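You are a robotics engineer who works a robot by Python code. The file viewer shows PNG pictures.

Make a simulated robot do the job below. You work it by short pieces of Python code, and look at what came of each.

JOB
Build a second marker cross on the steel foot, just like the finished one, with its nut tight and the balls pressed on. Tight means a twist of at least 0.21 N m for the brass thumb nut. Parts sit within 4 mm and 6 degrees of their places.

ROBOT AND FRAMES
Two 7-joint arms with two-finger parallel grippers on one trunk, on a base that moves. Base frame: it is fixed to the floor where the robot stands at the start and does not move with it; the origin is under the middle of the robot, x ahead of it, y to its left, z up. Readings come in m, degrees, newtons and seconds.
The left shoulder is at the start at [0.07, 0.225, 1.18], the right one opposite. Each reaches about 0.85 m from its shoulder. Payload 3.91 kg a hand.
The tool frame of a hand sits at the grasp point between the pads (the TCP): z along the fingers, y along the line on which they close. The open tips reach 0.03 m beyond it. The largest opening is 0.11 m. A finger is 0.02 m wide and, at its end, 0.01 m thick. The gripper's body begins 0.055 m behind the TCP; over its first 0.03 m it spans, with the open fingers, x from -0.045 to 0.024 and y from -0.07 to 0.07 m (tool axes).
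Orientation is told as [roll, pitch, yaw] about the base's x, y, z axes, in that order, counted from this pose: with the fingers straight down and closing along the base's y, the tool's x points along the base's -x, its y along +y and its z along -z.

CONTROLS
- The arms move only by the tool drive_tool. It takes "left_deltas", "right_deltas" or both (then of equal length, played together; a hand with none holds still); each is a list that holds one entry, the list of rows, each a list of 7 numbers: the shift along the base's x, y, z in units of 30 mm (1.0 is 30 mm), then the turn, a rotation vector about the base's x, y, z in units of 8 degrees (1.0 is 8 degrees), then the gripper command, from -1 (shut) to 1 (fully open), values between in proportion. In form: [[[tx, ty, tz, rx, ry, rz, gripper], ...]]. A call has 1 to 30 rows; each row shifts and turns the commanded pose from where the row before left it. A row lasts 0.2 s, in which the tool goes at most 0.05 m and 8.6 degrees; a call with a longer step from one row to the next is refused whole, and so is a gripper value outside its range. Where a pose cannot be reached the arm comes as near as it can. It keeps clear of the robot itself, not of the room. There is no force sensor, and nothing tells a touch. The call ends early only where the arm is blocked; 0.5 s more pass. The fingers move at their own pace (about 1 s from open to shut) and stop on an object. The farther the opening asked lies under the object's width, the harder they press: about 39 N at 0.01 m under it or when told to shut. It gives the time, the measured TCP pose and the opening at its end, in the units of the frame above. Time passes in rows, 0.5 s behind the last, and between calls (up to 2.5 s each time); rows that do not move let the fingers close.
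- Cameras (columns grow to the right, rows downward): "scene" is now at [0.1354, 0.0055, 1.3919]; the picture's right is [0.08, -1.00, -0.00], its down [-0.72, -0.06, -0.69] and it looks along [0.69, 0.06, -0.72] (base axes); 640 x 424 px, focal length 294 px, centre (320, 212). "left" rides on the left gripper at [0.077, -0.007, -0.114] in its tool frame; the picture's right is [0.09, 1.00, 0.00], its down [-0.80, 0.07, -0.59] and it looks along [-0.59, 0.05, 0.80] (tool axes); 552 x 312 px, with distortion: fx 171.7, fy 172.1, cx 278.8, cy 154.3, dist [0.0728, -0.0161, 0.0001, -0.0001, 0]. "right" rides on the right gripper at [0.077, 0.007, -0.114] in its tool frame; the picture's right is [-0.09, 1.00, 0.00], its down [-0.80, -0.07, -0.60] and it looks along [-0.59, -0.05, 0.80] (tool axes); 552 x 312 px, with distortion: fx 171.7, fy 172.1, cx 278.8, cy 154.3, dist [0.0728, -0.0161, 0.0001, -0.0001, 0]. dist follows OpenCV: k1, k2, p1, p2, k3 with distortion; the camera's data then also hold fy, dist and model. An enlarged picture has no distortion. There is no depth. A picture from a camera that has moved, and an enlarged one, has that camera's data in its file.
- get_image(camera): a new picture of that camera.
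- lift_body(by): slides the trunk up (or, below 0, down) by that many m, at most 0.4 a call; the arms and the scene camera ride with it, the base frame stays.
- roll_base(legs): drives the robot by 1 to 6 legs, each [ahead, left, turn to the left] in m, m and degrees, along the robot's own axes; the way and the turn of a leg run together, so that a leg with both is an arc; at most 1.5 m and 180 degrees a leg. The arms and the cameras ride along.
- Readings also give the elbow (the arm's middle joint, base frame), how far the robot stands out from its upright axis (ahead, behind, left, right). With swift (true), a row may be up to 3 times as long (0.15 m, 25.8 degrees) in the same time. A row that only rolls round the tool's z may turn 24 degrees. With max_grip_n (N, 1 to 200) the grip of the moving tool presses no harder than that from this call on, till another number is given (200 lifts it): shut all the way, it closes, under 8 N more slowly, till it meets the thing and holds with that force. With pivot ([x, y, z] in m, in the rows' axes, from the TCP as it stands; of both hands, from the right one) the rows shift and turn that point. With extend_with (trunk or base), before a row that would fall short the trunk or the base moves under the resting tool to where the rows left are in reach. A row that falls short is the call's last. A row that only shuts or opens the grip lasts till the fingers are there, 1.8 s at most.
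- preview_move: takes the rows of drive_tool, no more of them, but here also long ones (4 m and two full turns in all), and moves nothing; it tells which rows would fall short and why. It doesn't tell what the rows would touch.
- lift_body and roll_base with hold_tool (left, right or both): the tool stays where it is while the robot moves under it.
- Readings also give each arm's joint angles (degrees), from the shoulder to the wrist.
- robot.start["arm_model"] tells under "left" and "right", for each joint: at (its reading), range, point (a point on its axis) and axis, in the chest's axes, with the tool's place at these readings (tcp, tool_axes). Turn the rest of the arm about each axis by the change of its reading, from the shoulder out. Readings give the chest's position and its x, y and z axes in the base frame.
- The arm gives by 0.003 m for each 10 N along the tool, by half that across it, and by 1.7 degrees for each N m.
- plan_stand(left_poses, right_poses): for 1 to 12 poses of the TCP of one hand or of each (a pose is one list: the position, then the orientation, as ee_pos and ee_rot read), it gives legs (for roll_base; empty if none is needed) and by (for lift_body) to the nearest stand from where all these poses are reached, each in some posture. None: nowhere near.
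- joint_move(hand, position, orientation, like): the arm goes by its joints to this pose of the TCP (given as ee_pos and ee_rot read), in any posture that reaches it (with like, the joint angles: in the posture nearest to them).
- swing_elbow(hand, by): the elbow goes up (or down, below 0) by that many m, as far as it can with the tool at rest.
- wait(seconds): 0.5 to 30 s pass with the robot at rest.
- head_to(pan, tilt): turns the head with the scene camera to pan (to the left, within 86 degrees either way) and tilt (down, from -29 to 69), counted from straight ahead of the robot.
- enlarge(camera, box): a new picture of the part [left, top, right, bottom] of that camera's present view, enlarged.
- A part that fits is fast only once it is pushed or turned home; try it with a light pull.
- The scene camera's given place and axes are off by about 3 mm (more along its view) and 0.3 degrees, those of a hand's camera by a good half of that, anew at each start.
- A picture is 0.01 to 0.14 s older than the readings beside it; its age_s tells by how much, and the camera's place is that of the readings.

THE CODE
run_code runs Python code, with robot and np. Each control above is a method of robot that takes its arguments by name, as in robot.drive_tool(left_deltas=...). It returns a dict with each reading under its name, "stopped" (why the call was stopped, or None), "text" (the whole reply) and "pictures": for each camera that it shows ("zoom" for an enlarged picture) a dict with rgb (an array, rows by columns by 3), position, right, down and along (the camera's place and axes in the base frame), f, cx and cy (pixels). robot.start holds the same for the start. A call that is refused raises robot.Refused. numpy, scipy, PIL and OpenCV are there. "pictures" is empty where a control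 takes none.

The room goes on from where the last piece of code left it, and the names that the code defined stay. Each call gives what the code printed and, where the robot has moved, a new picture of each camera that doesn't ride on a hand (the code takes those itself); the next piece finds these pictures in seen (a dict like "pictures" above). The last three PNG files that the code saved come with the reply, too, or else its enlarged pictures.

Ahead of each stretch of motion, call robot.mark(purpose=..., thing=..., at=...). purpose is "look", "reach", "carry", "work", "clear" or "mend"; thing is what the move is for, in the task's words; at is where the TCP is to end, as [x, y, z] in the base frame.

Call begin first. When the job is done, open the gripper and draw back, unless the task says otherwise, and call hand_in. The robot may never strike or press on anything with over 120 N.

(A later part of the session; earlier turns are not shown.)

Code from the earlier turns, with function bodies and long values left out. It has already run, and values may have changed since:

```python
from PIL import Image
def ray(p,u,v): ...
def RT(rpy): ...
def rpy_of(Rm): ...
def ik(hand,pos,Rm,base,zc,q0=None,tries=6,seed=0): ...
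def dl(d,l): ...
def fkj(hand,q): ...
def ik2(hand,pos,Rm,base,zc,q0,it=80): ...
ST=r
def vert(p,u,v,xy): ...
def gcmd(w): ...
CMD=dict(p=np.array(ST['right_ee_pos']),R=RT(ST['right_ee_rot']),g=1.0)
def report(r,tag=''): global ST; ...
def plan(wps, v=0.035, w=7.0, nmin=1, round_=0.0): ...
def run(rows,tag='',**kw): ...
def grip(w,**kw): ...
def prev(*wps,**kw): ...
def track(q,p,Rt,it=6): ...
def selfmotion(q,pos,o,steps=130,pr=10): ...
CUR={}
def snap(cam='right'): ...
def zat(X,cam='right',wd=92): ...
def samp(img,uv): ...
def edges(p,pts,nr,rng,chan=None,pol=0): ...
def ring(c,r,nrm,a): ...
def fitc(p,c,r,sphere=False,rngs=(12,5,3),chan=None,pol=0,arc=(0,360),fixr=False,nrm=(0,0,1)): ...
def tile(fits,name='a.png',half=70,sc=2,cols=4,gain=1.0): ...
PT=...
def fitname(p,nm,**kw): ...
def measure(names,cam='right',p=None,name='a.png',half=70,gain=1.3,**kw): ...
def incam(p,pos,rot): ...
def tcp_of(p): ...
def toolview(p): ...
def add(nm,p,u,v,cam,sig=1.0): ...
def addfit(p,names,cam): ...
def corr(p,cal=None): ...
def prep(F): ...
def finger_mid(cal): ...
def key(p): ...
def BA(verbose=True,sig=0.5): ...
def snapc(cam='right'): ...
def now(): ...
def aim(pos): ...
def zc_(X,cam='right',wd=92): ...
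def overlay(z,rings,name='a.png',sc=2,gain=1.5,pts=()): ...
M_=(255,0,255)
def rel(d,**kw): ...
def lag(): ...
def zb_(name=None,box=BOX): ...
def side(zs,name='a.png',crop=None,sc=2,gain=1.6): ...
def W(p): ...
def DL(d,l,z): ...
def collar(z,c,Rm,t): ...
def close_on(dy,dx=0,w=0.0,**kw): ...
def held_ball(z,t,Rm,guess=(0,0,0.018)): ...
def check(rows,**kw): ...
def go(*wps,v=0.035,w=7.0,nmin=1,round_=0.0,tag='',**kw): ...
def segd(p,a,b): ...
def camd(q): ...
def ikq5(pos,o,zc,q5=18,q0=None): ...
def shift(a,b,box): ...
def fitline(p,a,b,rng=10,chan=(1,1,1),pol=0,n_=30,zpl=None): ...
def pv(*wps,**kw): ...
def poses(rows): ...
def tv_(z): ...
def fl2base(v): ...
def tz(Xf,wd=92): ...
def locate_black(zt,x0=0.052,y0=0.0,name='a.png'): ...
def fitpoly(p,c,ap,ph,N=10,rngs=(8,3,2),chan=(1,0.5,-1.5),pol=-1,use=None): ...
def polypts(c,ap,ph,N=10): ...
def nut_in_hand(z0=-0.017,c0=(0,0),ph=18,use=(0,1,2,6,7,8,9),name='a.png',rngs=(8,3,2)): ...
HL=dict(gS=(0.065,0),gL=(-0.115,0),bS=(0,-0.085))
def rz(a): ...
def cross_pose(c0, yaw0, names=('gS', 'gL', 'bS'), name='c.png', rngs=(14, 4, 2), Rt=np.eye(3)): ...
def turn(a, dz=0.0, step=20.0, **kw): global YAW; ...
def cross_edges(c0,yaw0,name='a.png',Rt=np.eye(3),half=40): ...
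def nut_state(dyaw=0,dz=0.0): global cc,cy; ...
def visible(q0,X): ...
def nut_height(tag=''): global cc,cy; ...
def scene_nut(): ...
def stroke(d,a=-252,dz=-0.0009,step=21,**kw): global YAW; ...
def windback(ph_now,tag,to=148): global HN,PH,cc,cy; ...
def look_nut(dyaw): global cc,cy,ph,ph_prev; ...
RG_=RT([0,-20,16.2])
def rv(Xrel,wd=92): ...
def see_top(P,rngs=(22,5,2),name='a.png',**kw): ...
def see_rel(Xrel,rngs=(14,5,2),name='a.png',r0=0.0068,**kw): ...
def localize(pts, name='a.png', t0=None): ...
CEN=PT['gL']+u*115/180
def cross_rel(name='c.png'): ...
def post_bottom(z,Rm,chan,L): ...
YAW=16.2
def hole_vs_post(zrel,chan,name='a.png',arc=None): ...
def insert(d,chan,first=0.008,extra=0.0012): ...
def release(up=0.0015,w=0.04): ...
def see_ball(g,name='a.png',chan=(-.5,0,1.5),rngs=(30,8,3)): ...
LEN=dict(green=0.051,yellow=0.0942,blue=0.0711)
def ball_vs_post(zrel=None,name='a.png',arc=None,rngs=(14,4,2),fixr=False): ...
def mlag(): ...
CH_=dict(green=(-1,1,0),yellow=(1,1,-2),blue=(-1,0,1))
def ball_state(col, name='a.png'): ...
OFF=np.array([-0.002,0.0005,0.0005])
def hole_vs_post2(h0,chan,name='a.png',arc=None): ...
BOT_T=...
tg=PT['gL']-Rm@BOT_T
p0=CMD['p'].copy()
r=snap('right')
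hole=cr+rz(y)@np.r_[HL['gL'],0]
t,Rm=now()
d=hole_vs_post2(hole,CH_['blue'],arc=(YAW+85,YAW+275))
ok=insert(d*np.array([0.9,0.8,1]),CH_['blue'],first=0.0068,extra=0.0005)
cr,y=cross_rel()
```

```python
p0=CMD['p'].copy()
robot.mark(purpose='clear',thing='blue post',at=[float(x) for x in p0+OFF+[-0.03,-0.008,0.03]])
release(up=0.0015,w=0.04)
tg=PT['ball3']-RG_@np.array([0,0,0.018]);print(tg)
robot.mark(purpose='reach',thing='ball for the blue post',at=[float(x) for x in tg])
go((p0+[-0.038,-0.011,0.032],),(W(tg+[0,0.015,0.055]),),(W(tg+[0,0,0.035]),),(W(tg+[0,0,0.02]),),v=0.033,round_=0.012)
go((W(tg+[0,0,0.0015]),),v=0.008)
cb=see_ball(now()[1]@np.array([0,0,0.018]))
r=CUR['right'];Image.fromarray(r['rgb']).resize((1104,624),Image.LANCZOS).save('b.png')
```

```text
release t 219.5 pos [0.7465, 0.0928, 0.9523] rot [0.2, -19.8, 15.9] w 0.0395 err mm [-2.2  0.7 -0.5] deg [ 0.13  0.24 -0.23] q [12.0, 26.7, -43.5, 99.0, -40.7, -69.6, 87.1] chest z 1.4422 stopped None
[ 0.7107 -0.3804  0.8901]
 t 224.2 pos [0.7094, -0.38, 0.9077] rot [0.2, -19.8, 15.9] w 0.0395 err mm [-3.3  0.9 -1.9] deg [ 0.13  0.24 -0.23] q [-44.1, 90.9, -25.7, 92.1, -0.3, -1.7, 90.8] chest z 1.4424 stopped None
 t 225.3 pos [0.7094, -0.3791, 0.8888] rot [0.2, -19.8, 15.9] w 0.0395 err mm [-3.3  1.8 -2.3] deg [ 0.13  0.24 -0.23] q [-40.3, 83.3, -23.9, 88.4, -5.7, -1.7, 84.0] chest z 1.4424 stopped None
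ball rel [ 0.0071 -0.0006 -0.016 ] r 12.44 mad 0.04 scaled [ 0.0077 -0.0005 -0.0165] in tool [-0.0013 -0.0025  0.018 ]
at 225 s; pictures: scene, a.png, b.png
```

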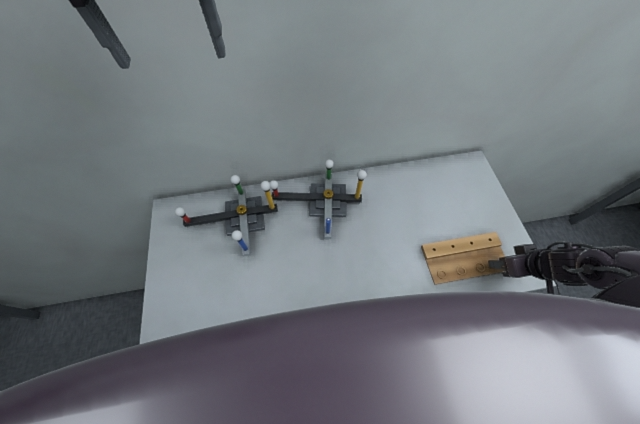

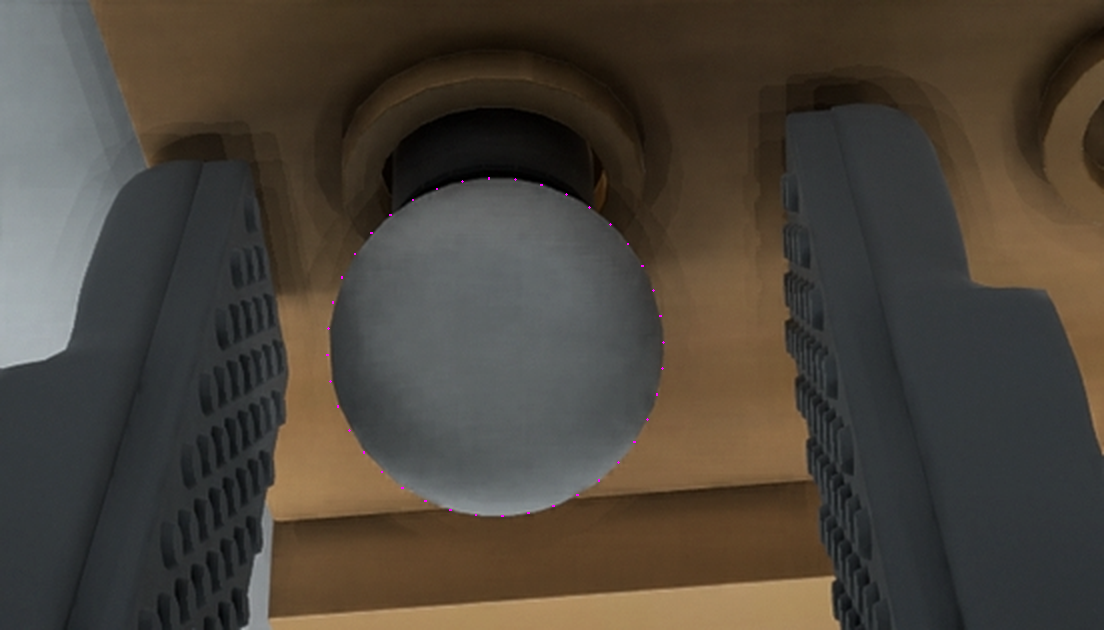

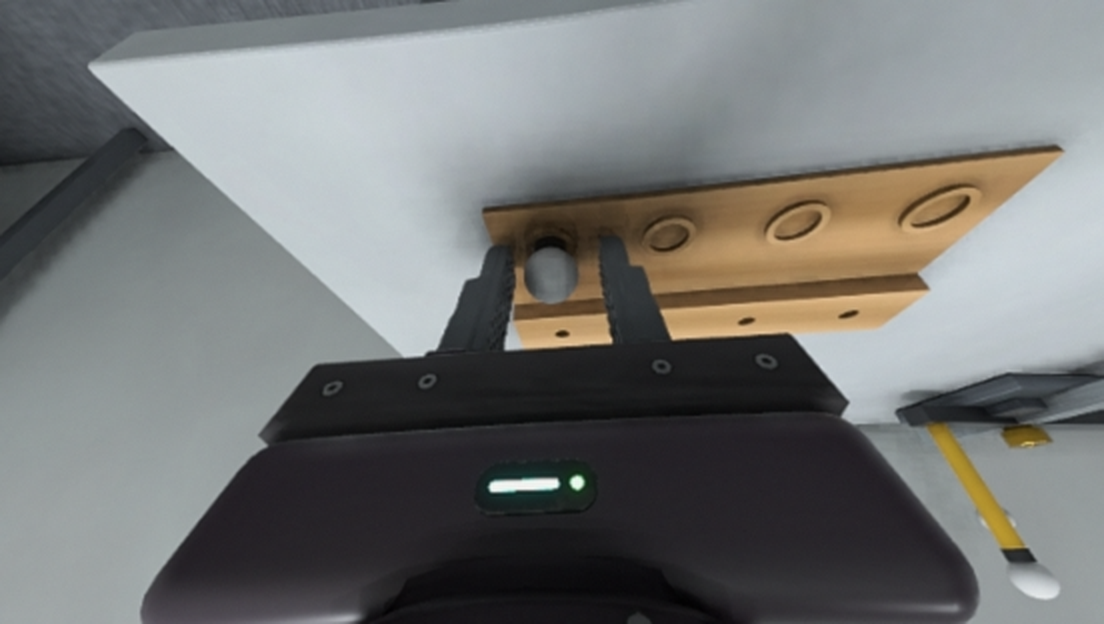

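```python
t,Rm=now();sh=cb-Rm@np.array([0,-0.0002,0.0185]);sh[:2]*=0.8;print(sh)
run([[*(sh/0.03),0,0,0,CMD['g']],[0,0,0,0,0,0,-1]],'close')
t,Rm=now();g=Rm@np.array([0,-0.0002,0.018]);z=rv(g);o=np.array(z['position'])
F=fitc(z,g,0.0125,sphere=True,chan=(1,1,1),rngs=(10,4,2));c2=o+(F['c']-o)*0.0125/F['r']
print(F['c'],F['r'],F['mad'],'in tool',Rm.T@F['c'],Rm.T@c2)
overlay(z,[(F['c'],F['r'],M_,o-F['c'])],gain=1.4)
p0=CMD['p'].copy();tg=PT['gL']+[0,0,LEN['blue']+0.020]-c2;print(tg)
wps=[(p0+[0,0,0.008],),(p0+[0,0,0.03],),(W(tg+[-0.003,-0.05,0.024]),),(W(tg+[0,-0.001,0.022]),)]
pv(*wps,v=0.033,round_=0.012)
```

```text
[ 0.0013 -0.0016  0.0009]
close t 226.2 pos [0.7102, -0.3819, 0.8902] rot [0.2, -19.7, 15.8] w 0.0229 err mm [-3.8  0.6 -1.8] deg [ 0.1   0.34 -0.33] q [-40.3, 83.8, -23.9, 88.3, -5.7, -1.3, 84.4] chest z 1.4424 stopped None
[ 0.0053  0.0014 -0.0176] 0.012413709472712168 0.038616458566056444 in tool [ 0.0007 -0.0001  0.0184] [ 0.0002 -0.0002  0.0194]
[0.7458 0.0939 0.9909]
17 every row is in reach
at 226 s; pictures: scene, a.png
```

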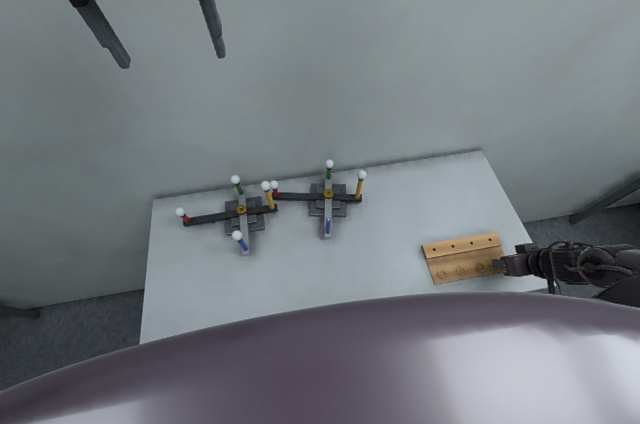

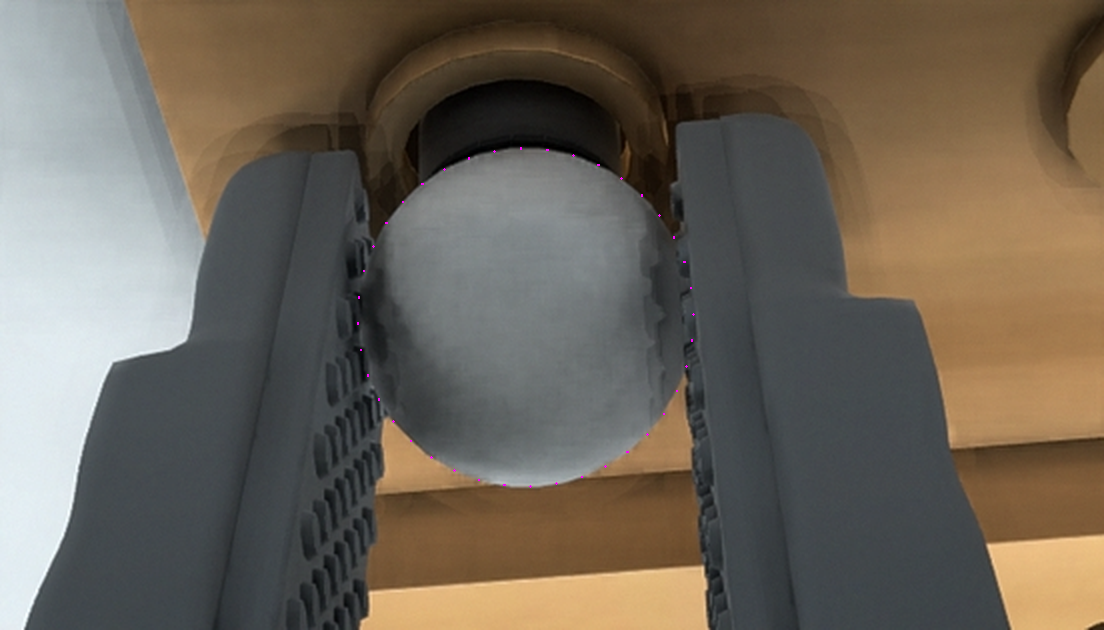

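```python
BALL_T=np.array([0.0004,-0.0001,0.0189])
robot.mark(purpose='carry',thing='ball for the blue post',at=[float(x) for x in tg])
go(*wps,v=0.033,round_=0.012)
cr,y=cross_rel();hole=cr+rz(y)@np.r_[HL['gL'],0];t,Rm=now();print('hole rel',hole,'ball rel',Rm@BALL_T,'z by reading',0.8815-t[2],0.8815-ST['right_ee_pos'][2])
zr=(0.8815-t[2]+0.8815-ST['right_ee_pos'][2])/2
d=ball_vs_post(zr+LEN['blue'])
```

```text
t 230.6 pos [0.7446, 0.0943, 1.0118] rot [0.1, -19.8, 15.9] w 0.0229 err mm [-3.2  1.9 -0.6] deg [ 0.04  0.22 -0.27] q [8.9, 17.2, -28.2, 104.5, -69.4, -79.8, 100.6] chest z 1.4425 stopped None
cross [  69.79  -24.95 -164.71] yaw 4.26 n 116 mad px 0.35
hole rel [ 0.0086  0.0007 -0.1316] ball rel [ 0.0058  0.0016 -0.0179] z by reading -0.13105151870173648 -0.13030000000000008
ball moved [ 0.17 -0.07  0.17] collar [  0.23  -0.13 -19.  ] 0.05 post top minus ball [  3.2   -0.89 -41.64] r 6.87 0.1
at 231 s; pictures: scene, c.png, a.png
```

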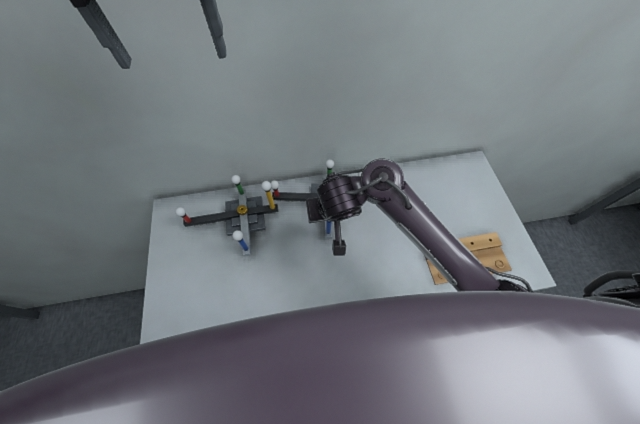

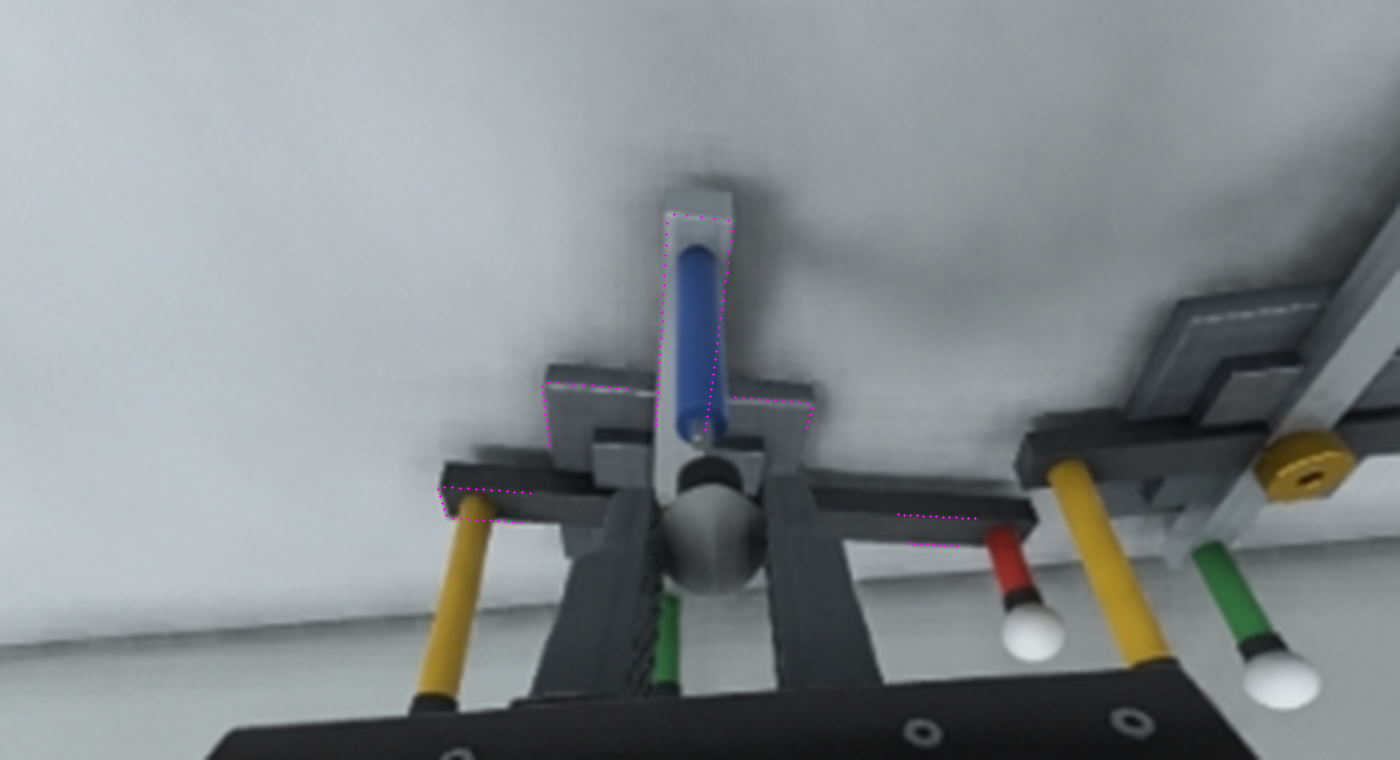

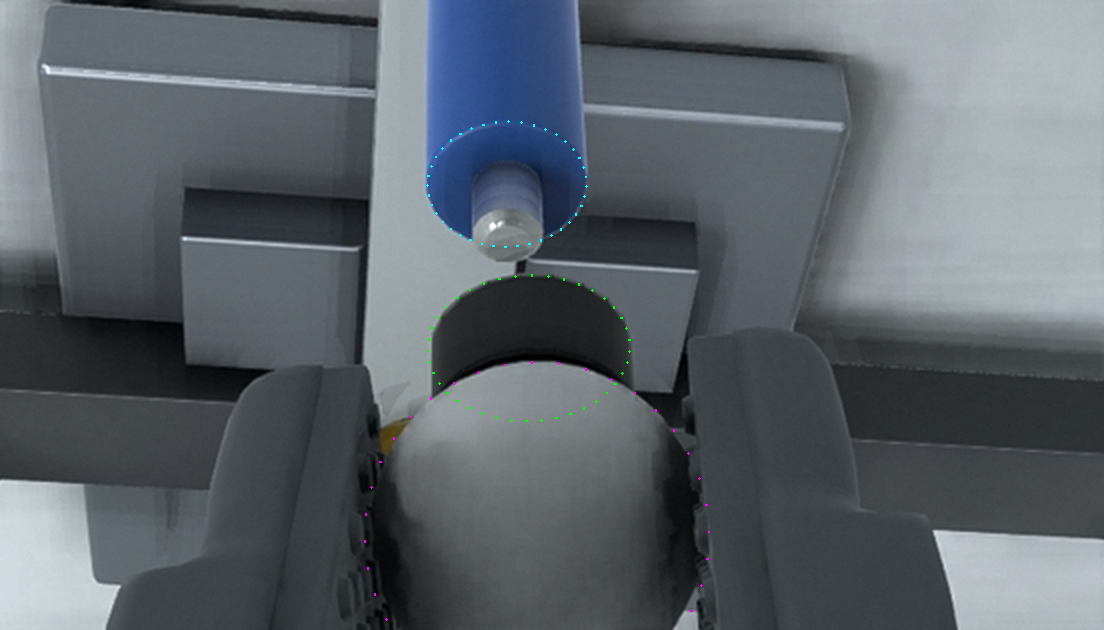

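```python
rel([0.0024,-0.0006,-0.0105],v=0.008)
cr,y=cross_rel();hole=cr+rz(y)@np.r_[HL['gL'],0];t,Rm=now();print('hole rel',hole,'ball rel',Rm@BALL_T,'z by reading',0.8815-t[2],0.8815-ST['right_ee_pos'][2])
zr=(0.8815-t[2]+0.8815-ST['right_ee_pos'][2]+cr[2])/3
d=ball_vs_post(zr+LEN['blue'],arc=(YAW+75,YAW+285),fixr=True,rngs=(8,3,2))
```

```text
t 231.5 pos [0.7466, 0.0933, 0.9997] rot [0.1, -19.8, 15.9] w 0.0229 err mm [-3.6  1.5 -2.2] deg [ 0.04  0.22 -0.27] q [10.7, 20.6, -32.4, 103.4, -64.6, -76.6, 100.1] chest z 1.4425 stopped None
cross [  71.92  -23.82 -154.86] yaw 4.15 n 106 mad px 0.33
hole rel [ 0.0072  0.0015 -0.1215] ball rel [ 0.0058  0.0016 -0.0179] z by reading -0.11821927143395006 -0.11820000000000008
ball moved [ 0.17 -0.09  0.18] collar [  0.1    0.47 -19.  ] 0.06 post top minus ball [  0.74  -0.18 -30.27] r 6.9 0.05
at 232 s; pictures: scene, c.png, a.png
```

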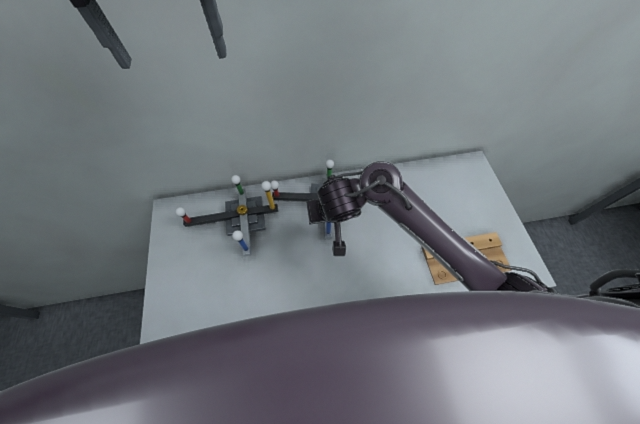

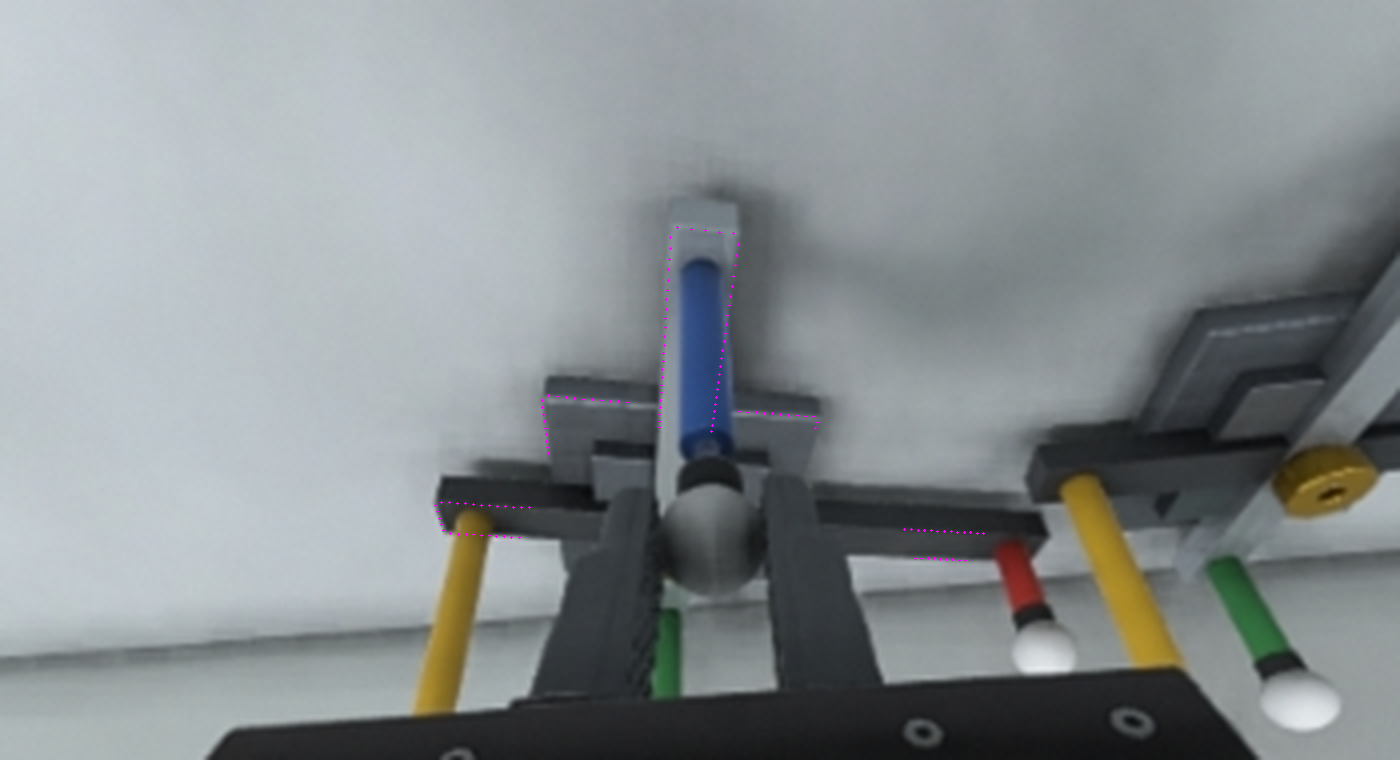

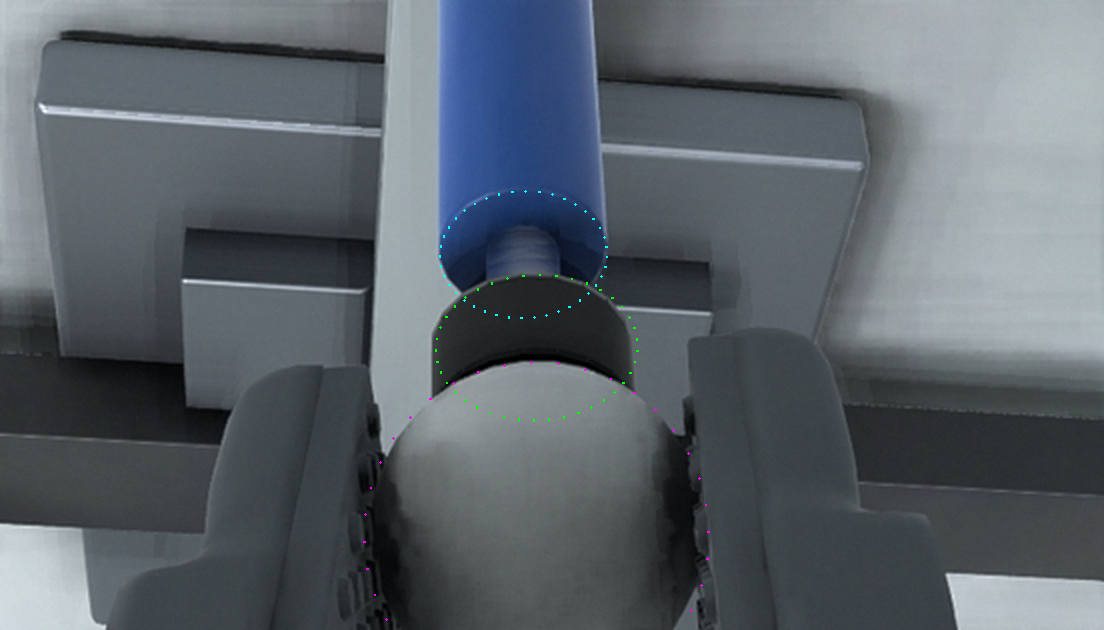

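```python
l0=mlag();print('lag0',l0)
dd=np.array([0.0004,-0.0002,0]);p0=CMD['p'].copy()
go((p0+dd+[0,0,-0.002],),(p0+dd+[0,0,-0.0065],),v=0.004)
zs=ball_state('blue');side(zs,name='b.png',crop=(150,0,400,312))
l1=mlag()
if l1-l0<1.8:
    rel([0,0,-0.0037],v=0.003)
    zs=ball_state('blue');side(zs,name='a.png',crop=(150,0,400,312))
```

```text
lag0 -2.19
 t 232.5 pos [0.7477, 0.0936, 0.9947] rot [0.1, -19.8, 15.8] w 0.0229 err mm [-2.9  2.  -0.7] deg [ 0.04  0.22 -0.37] q [11.6, 22.4, -34.7, 102.9, -61.7, -75.0, 99.6] chest z 1.4425 stopped None
lag -0.2 ball moved [-0.09 -0.08 -0.13] collar [-0.1  -0.05] post foot [ -2.42  -0.29 -90.6 ] length if upright 94.57
at 233 s; pictures: scene, b.png
```

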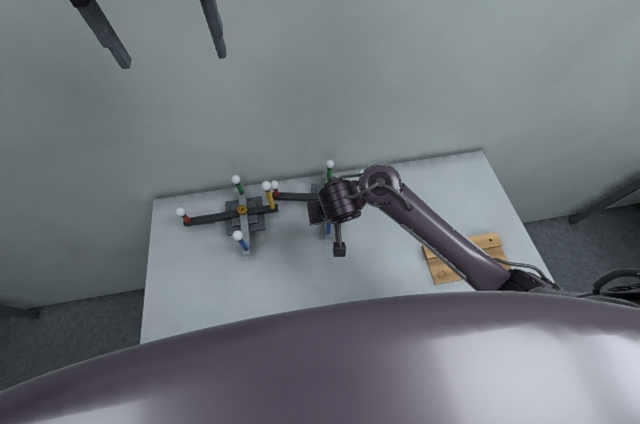

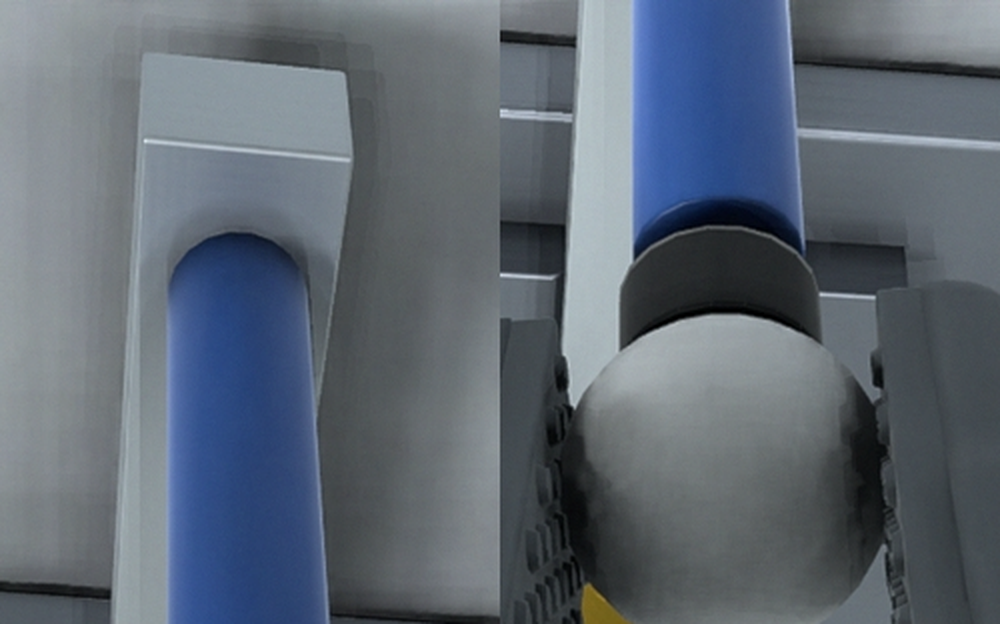

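```python
rel([0,0,-0.004],v=0.003)
zs=ball_state('blue');side(zs,name='a.png',crop=(150,0,400,312))
s0=snap('scene');zf0=zc_(np.array([0.8668,0.1048,0.88]),'scene')
```

```text
t 233.4 pos [0.7477, 0.0921, 0.9918] rot [0.1, -19.7, 15.8] w 0.0229 err mm [-2.9  0.5  0.4] deg [ 0.01  0.31 -0.37] q [12.0, 23.1, -35.9, 102.6, -60.2, -74.3, 99.3] chest z 1.4426 stopped None
lag 0.24 ball moved [-0.08 -0.09 -0.12] collar [0.35 0.09] post foot [ -0.87   0.19 -90.6 ] length if upright 91.91
at 233 s; pictures: scene, a.png
```

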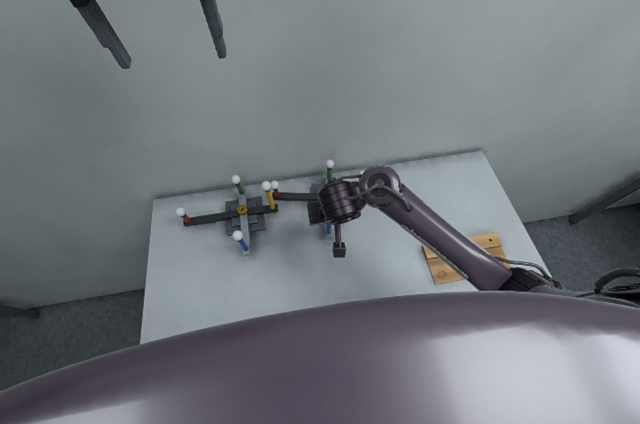

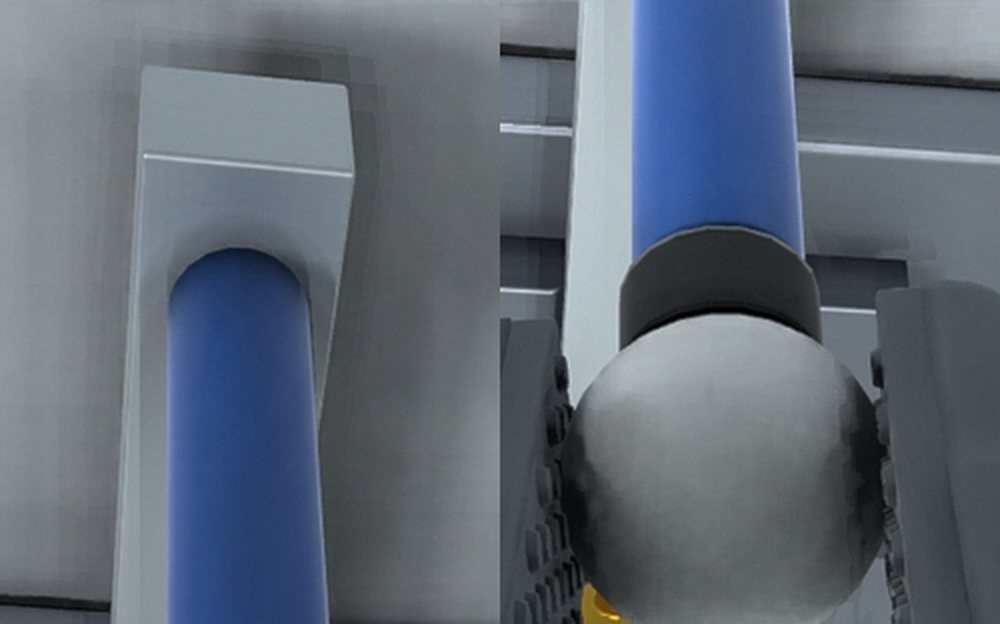

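```python
robot.mark(purpose='work',thing='ball on the blue post',at=[float(x) for x in CMD['p']+OFF+[0,0,-0.0015]])
rel([0,0,-0.0033],v=0.002)
zs1=ball_state('blue');side(zs1,name='b.png',crop=(150,0,400,312))
s1=snap('scene');zf1=zc_(np.array([0.8668,0.1048,0.88]),'scene');side([zf0,zf1],name='c.png',sc=1,gain=1.2)
```

```text
t 234.1 pos [0.7454, 0.0927, 0.9916] rot [0.2, -19.8, 15.8] w 0.0229 err mm [-5.2  1.1  3.5] deg [ 0.13  0.24 -0.33] q [12.2, 23.7, -36.5, 102.5, -59.3, -73.6, 99.1] chest z 1.4431 stopped None
lag 2.93 ball moved [-0.07 -0.09 -0.11] collar [0.34 0.11] post foot [  0.17   0.46 -90.6 ] length if upright 90.18
at 234 s; pictures: scene, b.png, c.png
```

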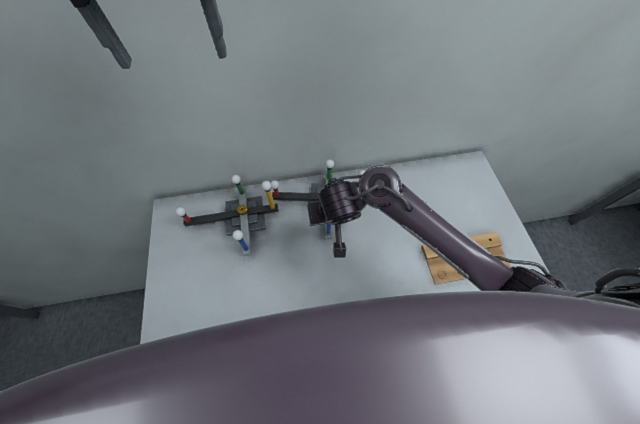

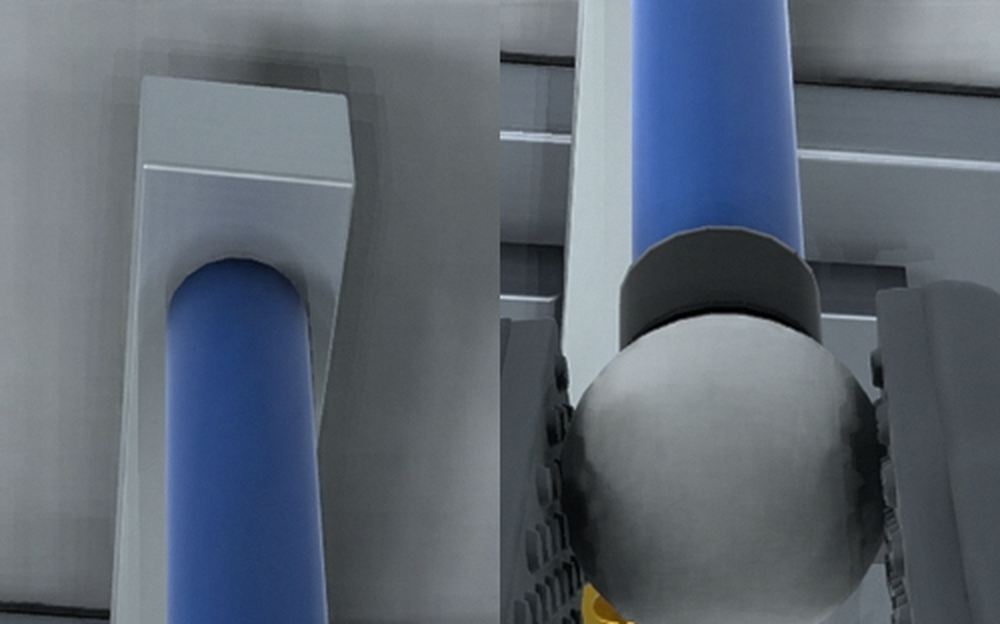

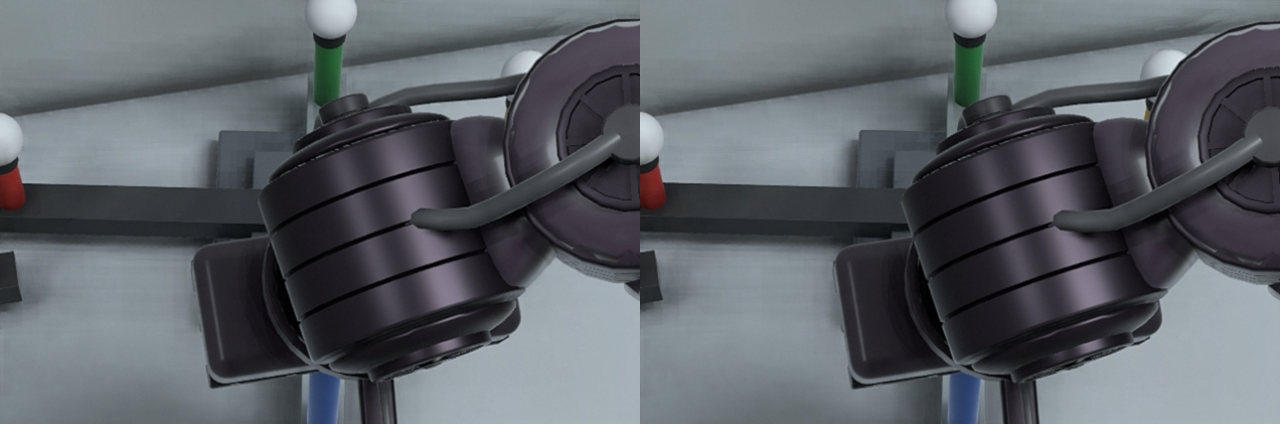

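```python
rel([0,0,0.0072],v=0.003)
zs2=ball_state('blue');side(zs2,name='a.png',crop=(150,0,400,312))
```

```text
t 235.4 pos [0.7466, 0.0931, 0.9939] rot [0.0, -19.8, 15.8] w 0.0229 err mm [-4.   1.5 -1.4] deg [-0.06  0.19 -0.4 ] q [11.5, 22.5, -34.7, 102.9, -61.4, -74.9, 99.3] chest z 1.4428 stopped None
lag -0.92 ball moved [-0.09 -0.07 -0.12] collar [0.31 0.04] post foot [ -0.09   0.06 -90.6 ] length if upright 90.72
at 235 s; pictures: scene, a.png
```

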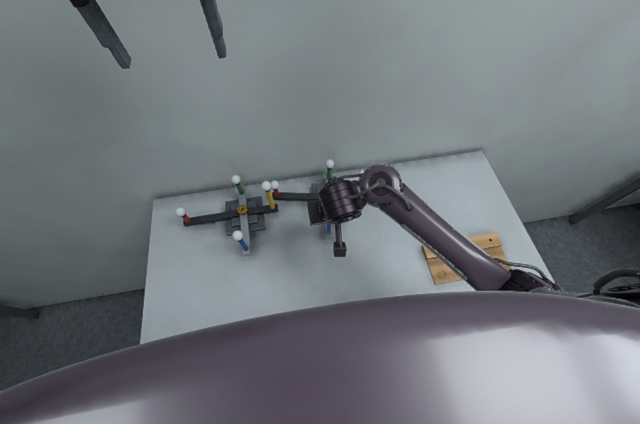

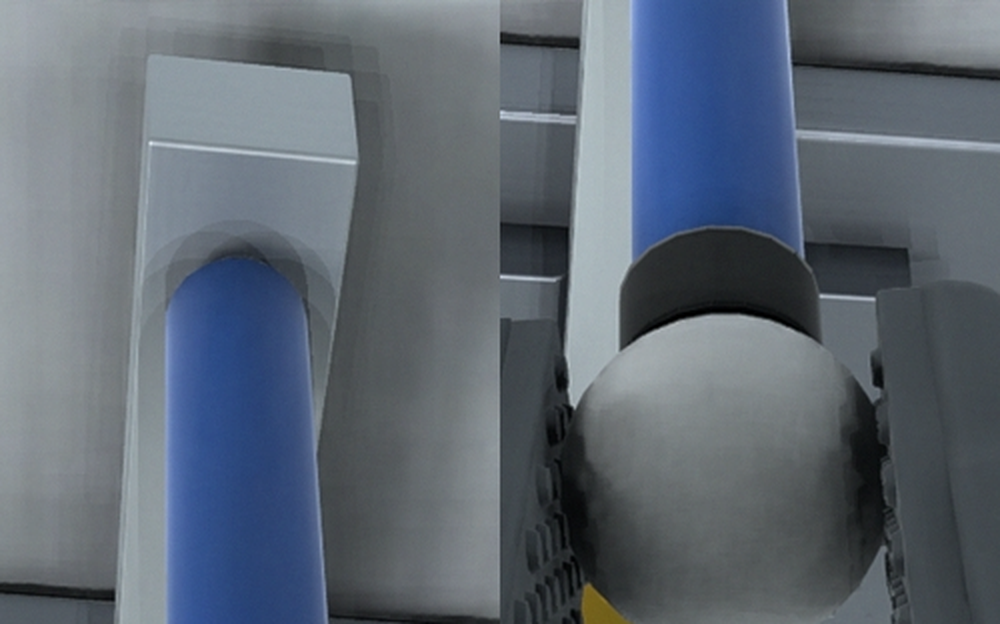

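```python
rel([0,0,-0.0047],v=0.003)
zs3=ball_state('blue');side(zs3,name='c.png',crop=(150,0,400,312))
p0=CMD['p'].copy();pe=np.array([0.70,-0.12,1.04])
robot.mark(purpose='clear',thing='ball on the blue post',at=[float(x) for x in pe])
grip(0.045)
go((p0+[-0.018,-0.005,0.016],),(p0+[-0.044,-0.013,0.03],),(pe,None,0.06),v=0.028,round_=0.012)
s=snap('scene');Image.fromarray(s['rgb']).resize((1280,848),Image.LANCZOS).save('a.png')
r=snap('right');Image.fromarray(r['rgb']).resize((1104,624),Image.LANCZOS).save('b.png')
```

```text
t 236.0 pos [0.7487, 0.0923, 0.9904] rot [0.0, -19.8, 15.9] w 0.0229 err mm [-1.9  0.7 -0.2] deg [-0.06  0.19 -0.3 ] q [12.0, 23.2, -36.0, 102.5, -59.9, -74.2, 99.0] chest z 1.4429 stopped None
lag 0.49 ball moved [-0.06 -0.11 -0.1 ] collar [0.31 0.01] post foot [  0.06  -0.2  -90.6 ] length if upright 90.57
grip t 236.8 pos [0.7471, 0.0931, 0.9893] rot [0.0, -20.2, 15.9] w 0.0452 err mm [-3.5  1.5 -1.3] deg [ 0.06 -0.19 -0.3 ] q [12.3, 24.2, -37.3, 102.9, -58.3, -73.8, 98.9] chest z 1.4428 stopped None
 t 240.3 pos [0.696, -0.119, 1.0383] rot [0.0, -19.9, 15.8] w 0.0601 err mm [-4.   1.  -1.7] deg [-0.03  0.1  -0.4 ] q [-28.2, 55.0, 2.1, 130.9, -62.4, -49.9, 101.3] chest z 1.4428 stopped None
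at 240 s; pictures: scene, c.png, a.png, b.png
```

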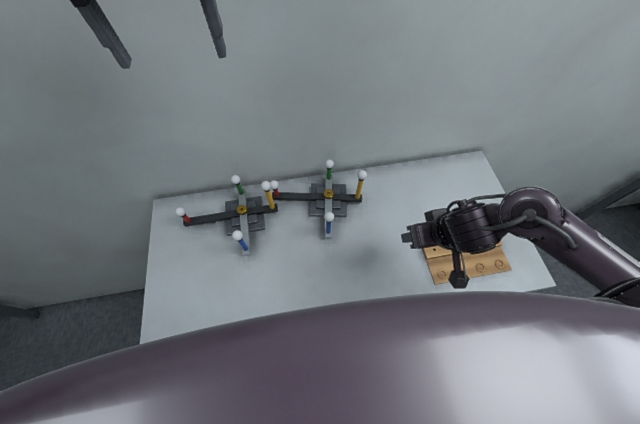

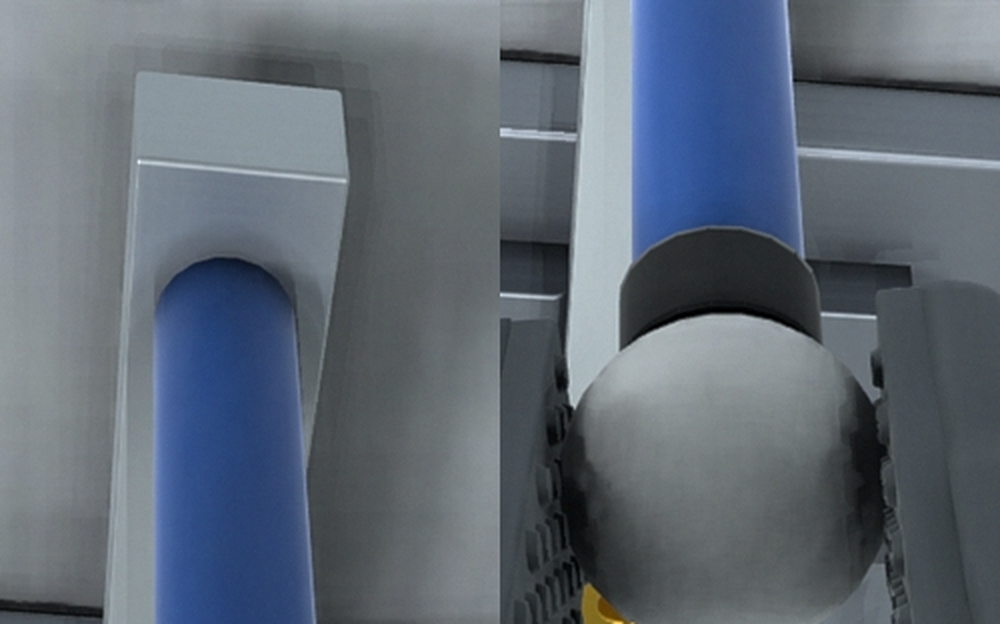

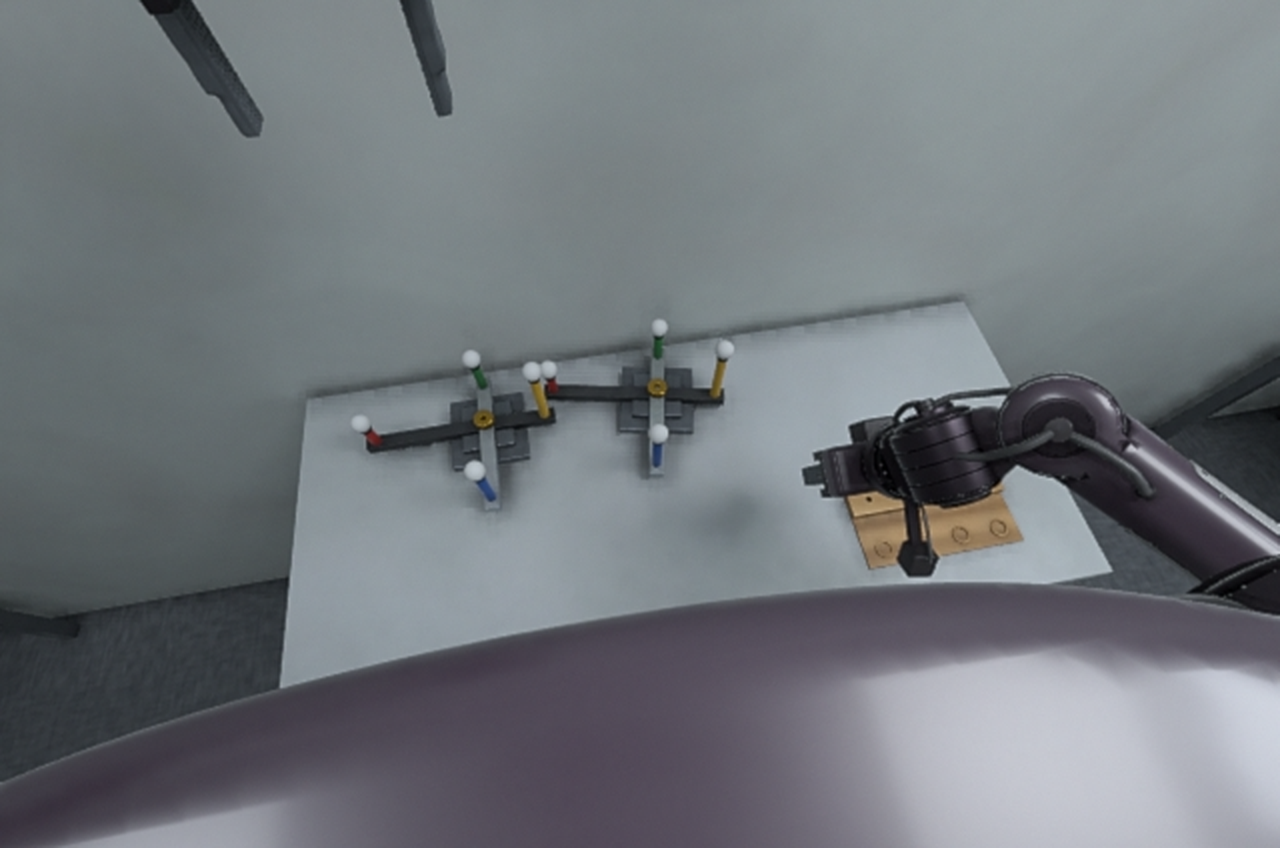

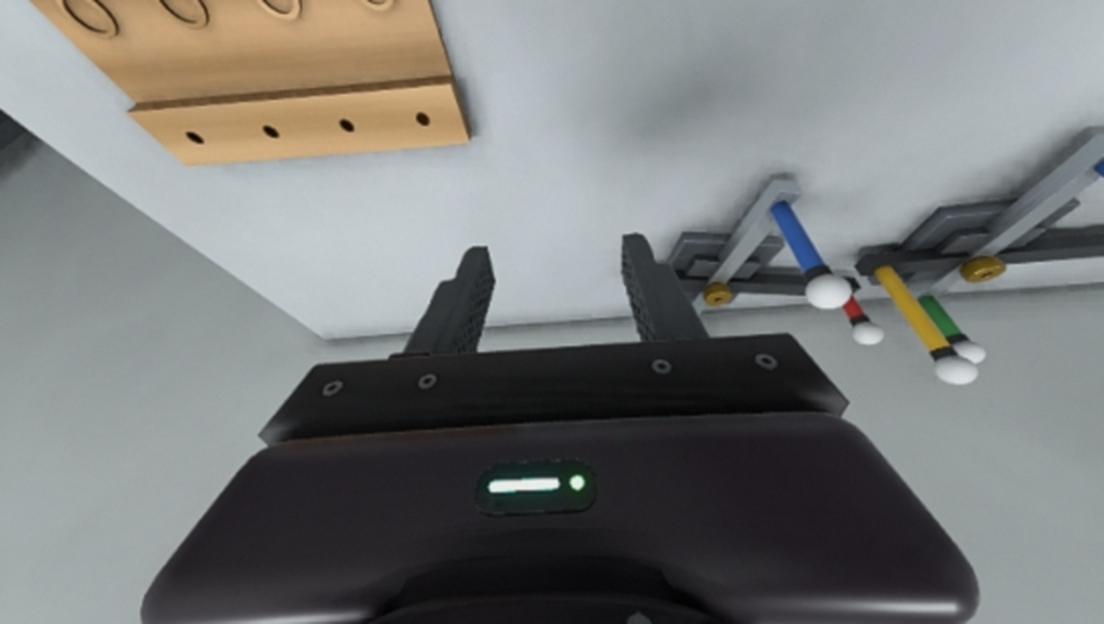

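```python
snap('scene')
z1=zc_(np.array([0.86,0.125,0.915]),'scene',wd=150);z2=zc_(np.array([0.79,0.365,0.915]),'scene',wd=150)
side([z1],name='a.png',sc=2,gain=1.25);side([z2],name='b.png',sc=2,gain=1.25)
mc=None
new={'yellow':np.array([0.8741,0.0199,0.9955]),'blue':np.array([0.7519,0.0955,0.9724]),'green':np.array([0.9318,0.11,0.9528]),'red':np.r_[(CEN+rz(4.6)@np.array([0,0.155,0]))[:2],0.936]}
mod={'yellow':PT['myellow'],'blue':PT['mblue'],'green':PT['mgreen'],'red':np.array([0.7457,0.4922,0.936])}
res={};Fs=[]
for nm,S in (('new',new),('model',mod)):
    for k,X in S.items():
        z=zc_(X,'scene',wd=106);F=fitc(z,X,0.0125,sphere=True,chan=(1,1,1),pol=-1,rngs=(12,4,2),fixr=True)
        o,dv=ray(z,*F['uv']);P=o+dv*(new[k][2]-o[2])/dv[2];res[nm,k]=P;Fs.append(F);print(nm,k,P.round(4),round(F['mad'],2))
tile(Fs,'c.png',half=50,sc=2,cols=4,gain=1.2)
A=np.array([res['new',k][:2] for k in new]);B=np.array([res['model',k][:2] for k in new])
a=A-A.mean(0);b=B-B.mean(0);th=np.arctan2((a[:,0]*b[:,1]-a[:,1]*b[:,0]).sum(),(a*b).sum())
R2=np.array([[np.cos(th),-np.sin(th)],[np.sin(th),np.cos(th)]]);print('turn',np.degrees(th),'residual mm',((a@R2.T-b)*1000).round(2))
```

```text
new yellow [0.8731 0.0197 0.9955] 0.1
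new blue [0.7527 0.0952 0.9724] 0.05
new green [0.9322 0.1104 0.9528] 0.01
new red [0.8555 0.2598 0.936 ] 0.1
model yellow [0.8132 0.2651 0.9955] 0.09
model blue [0.6784 0.3137 0.9724] 0.09
model green [0.8512 0.3653 0.9528] 0.13
model red [0.7437 0.4959 0.936 ] 0.1
turn 12.275912074093961 residual mm [[-0.63 -0.14]
 [ 0.37 -0.57]
 [-0.27  0.8 ]
 [ 0.53 -0.09]]
at 240 s; pictures: a.png, b.png, c.png
```

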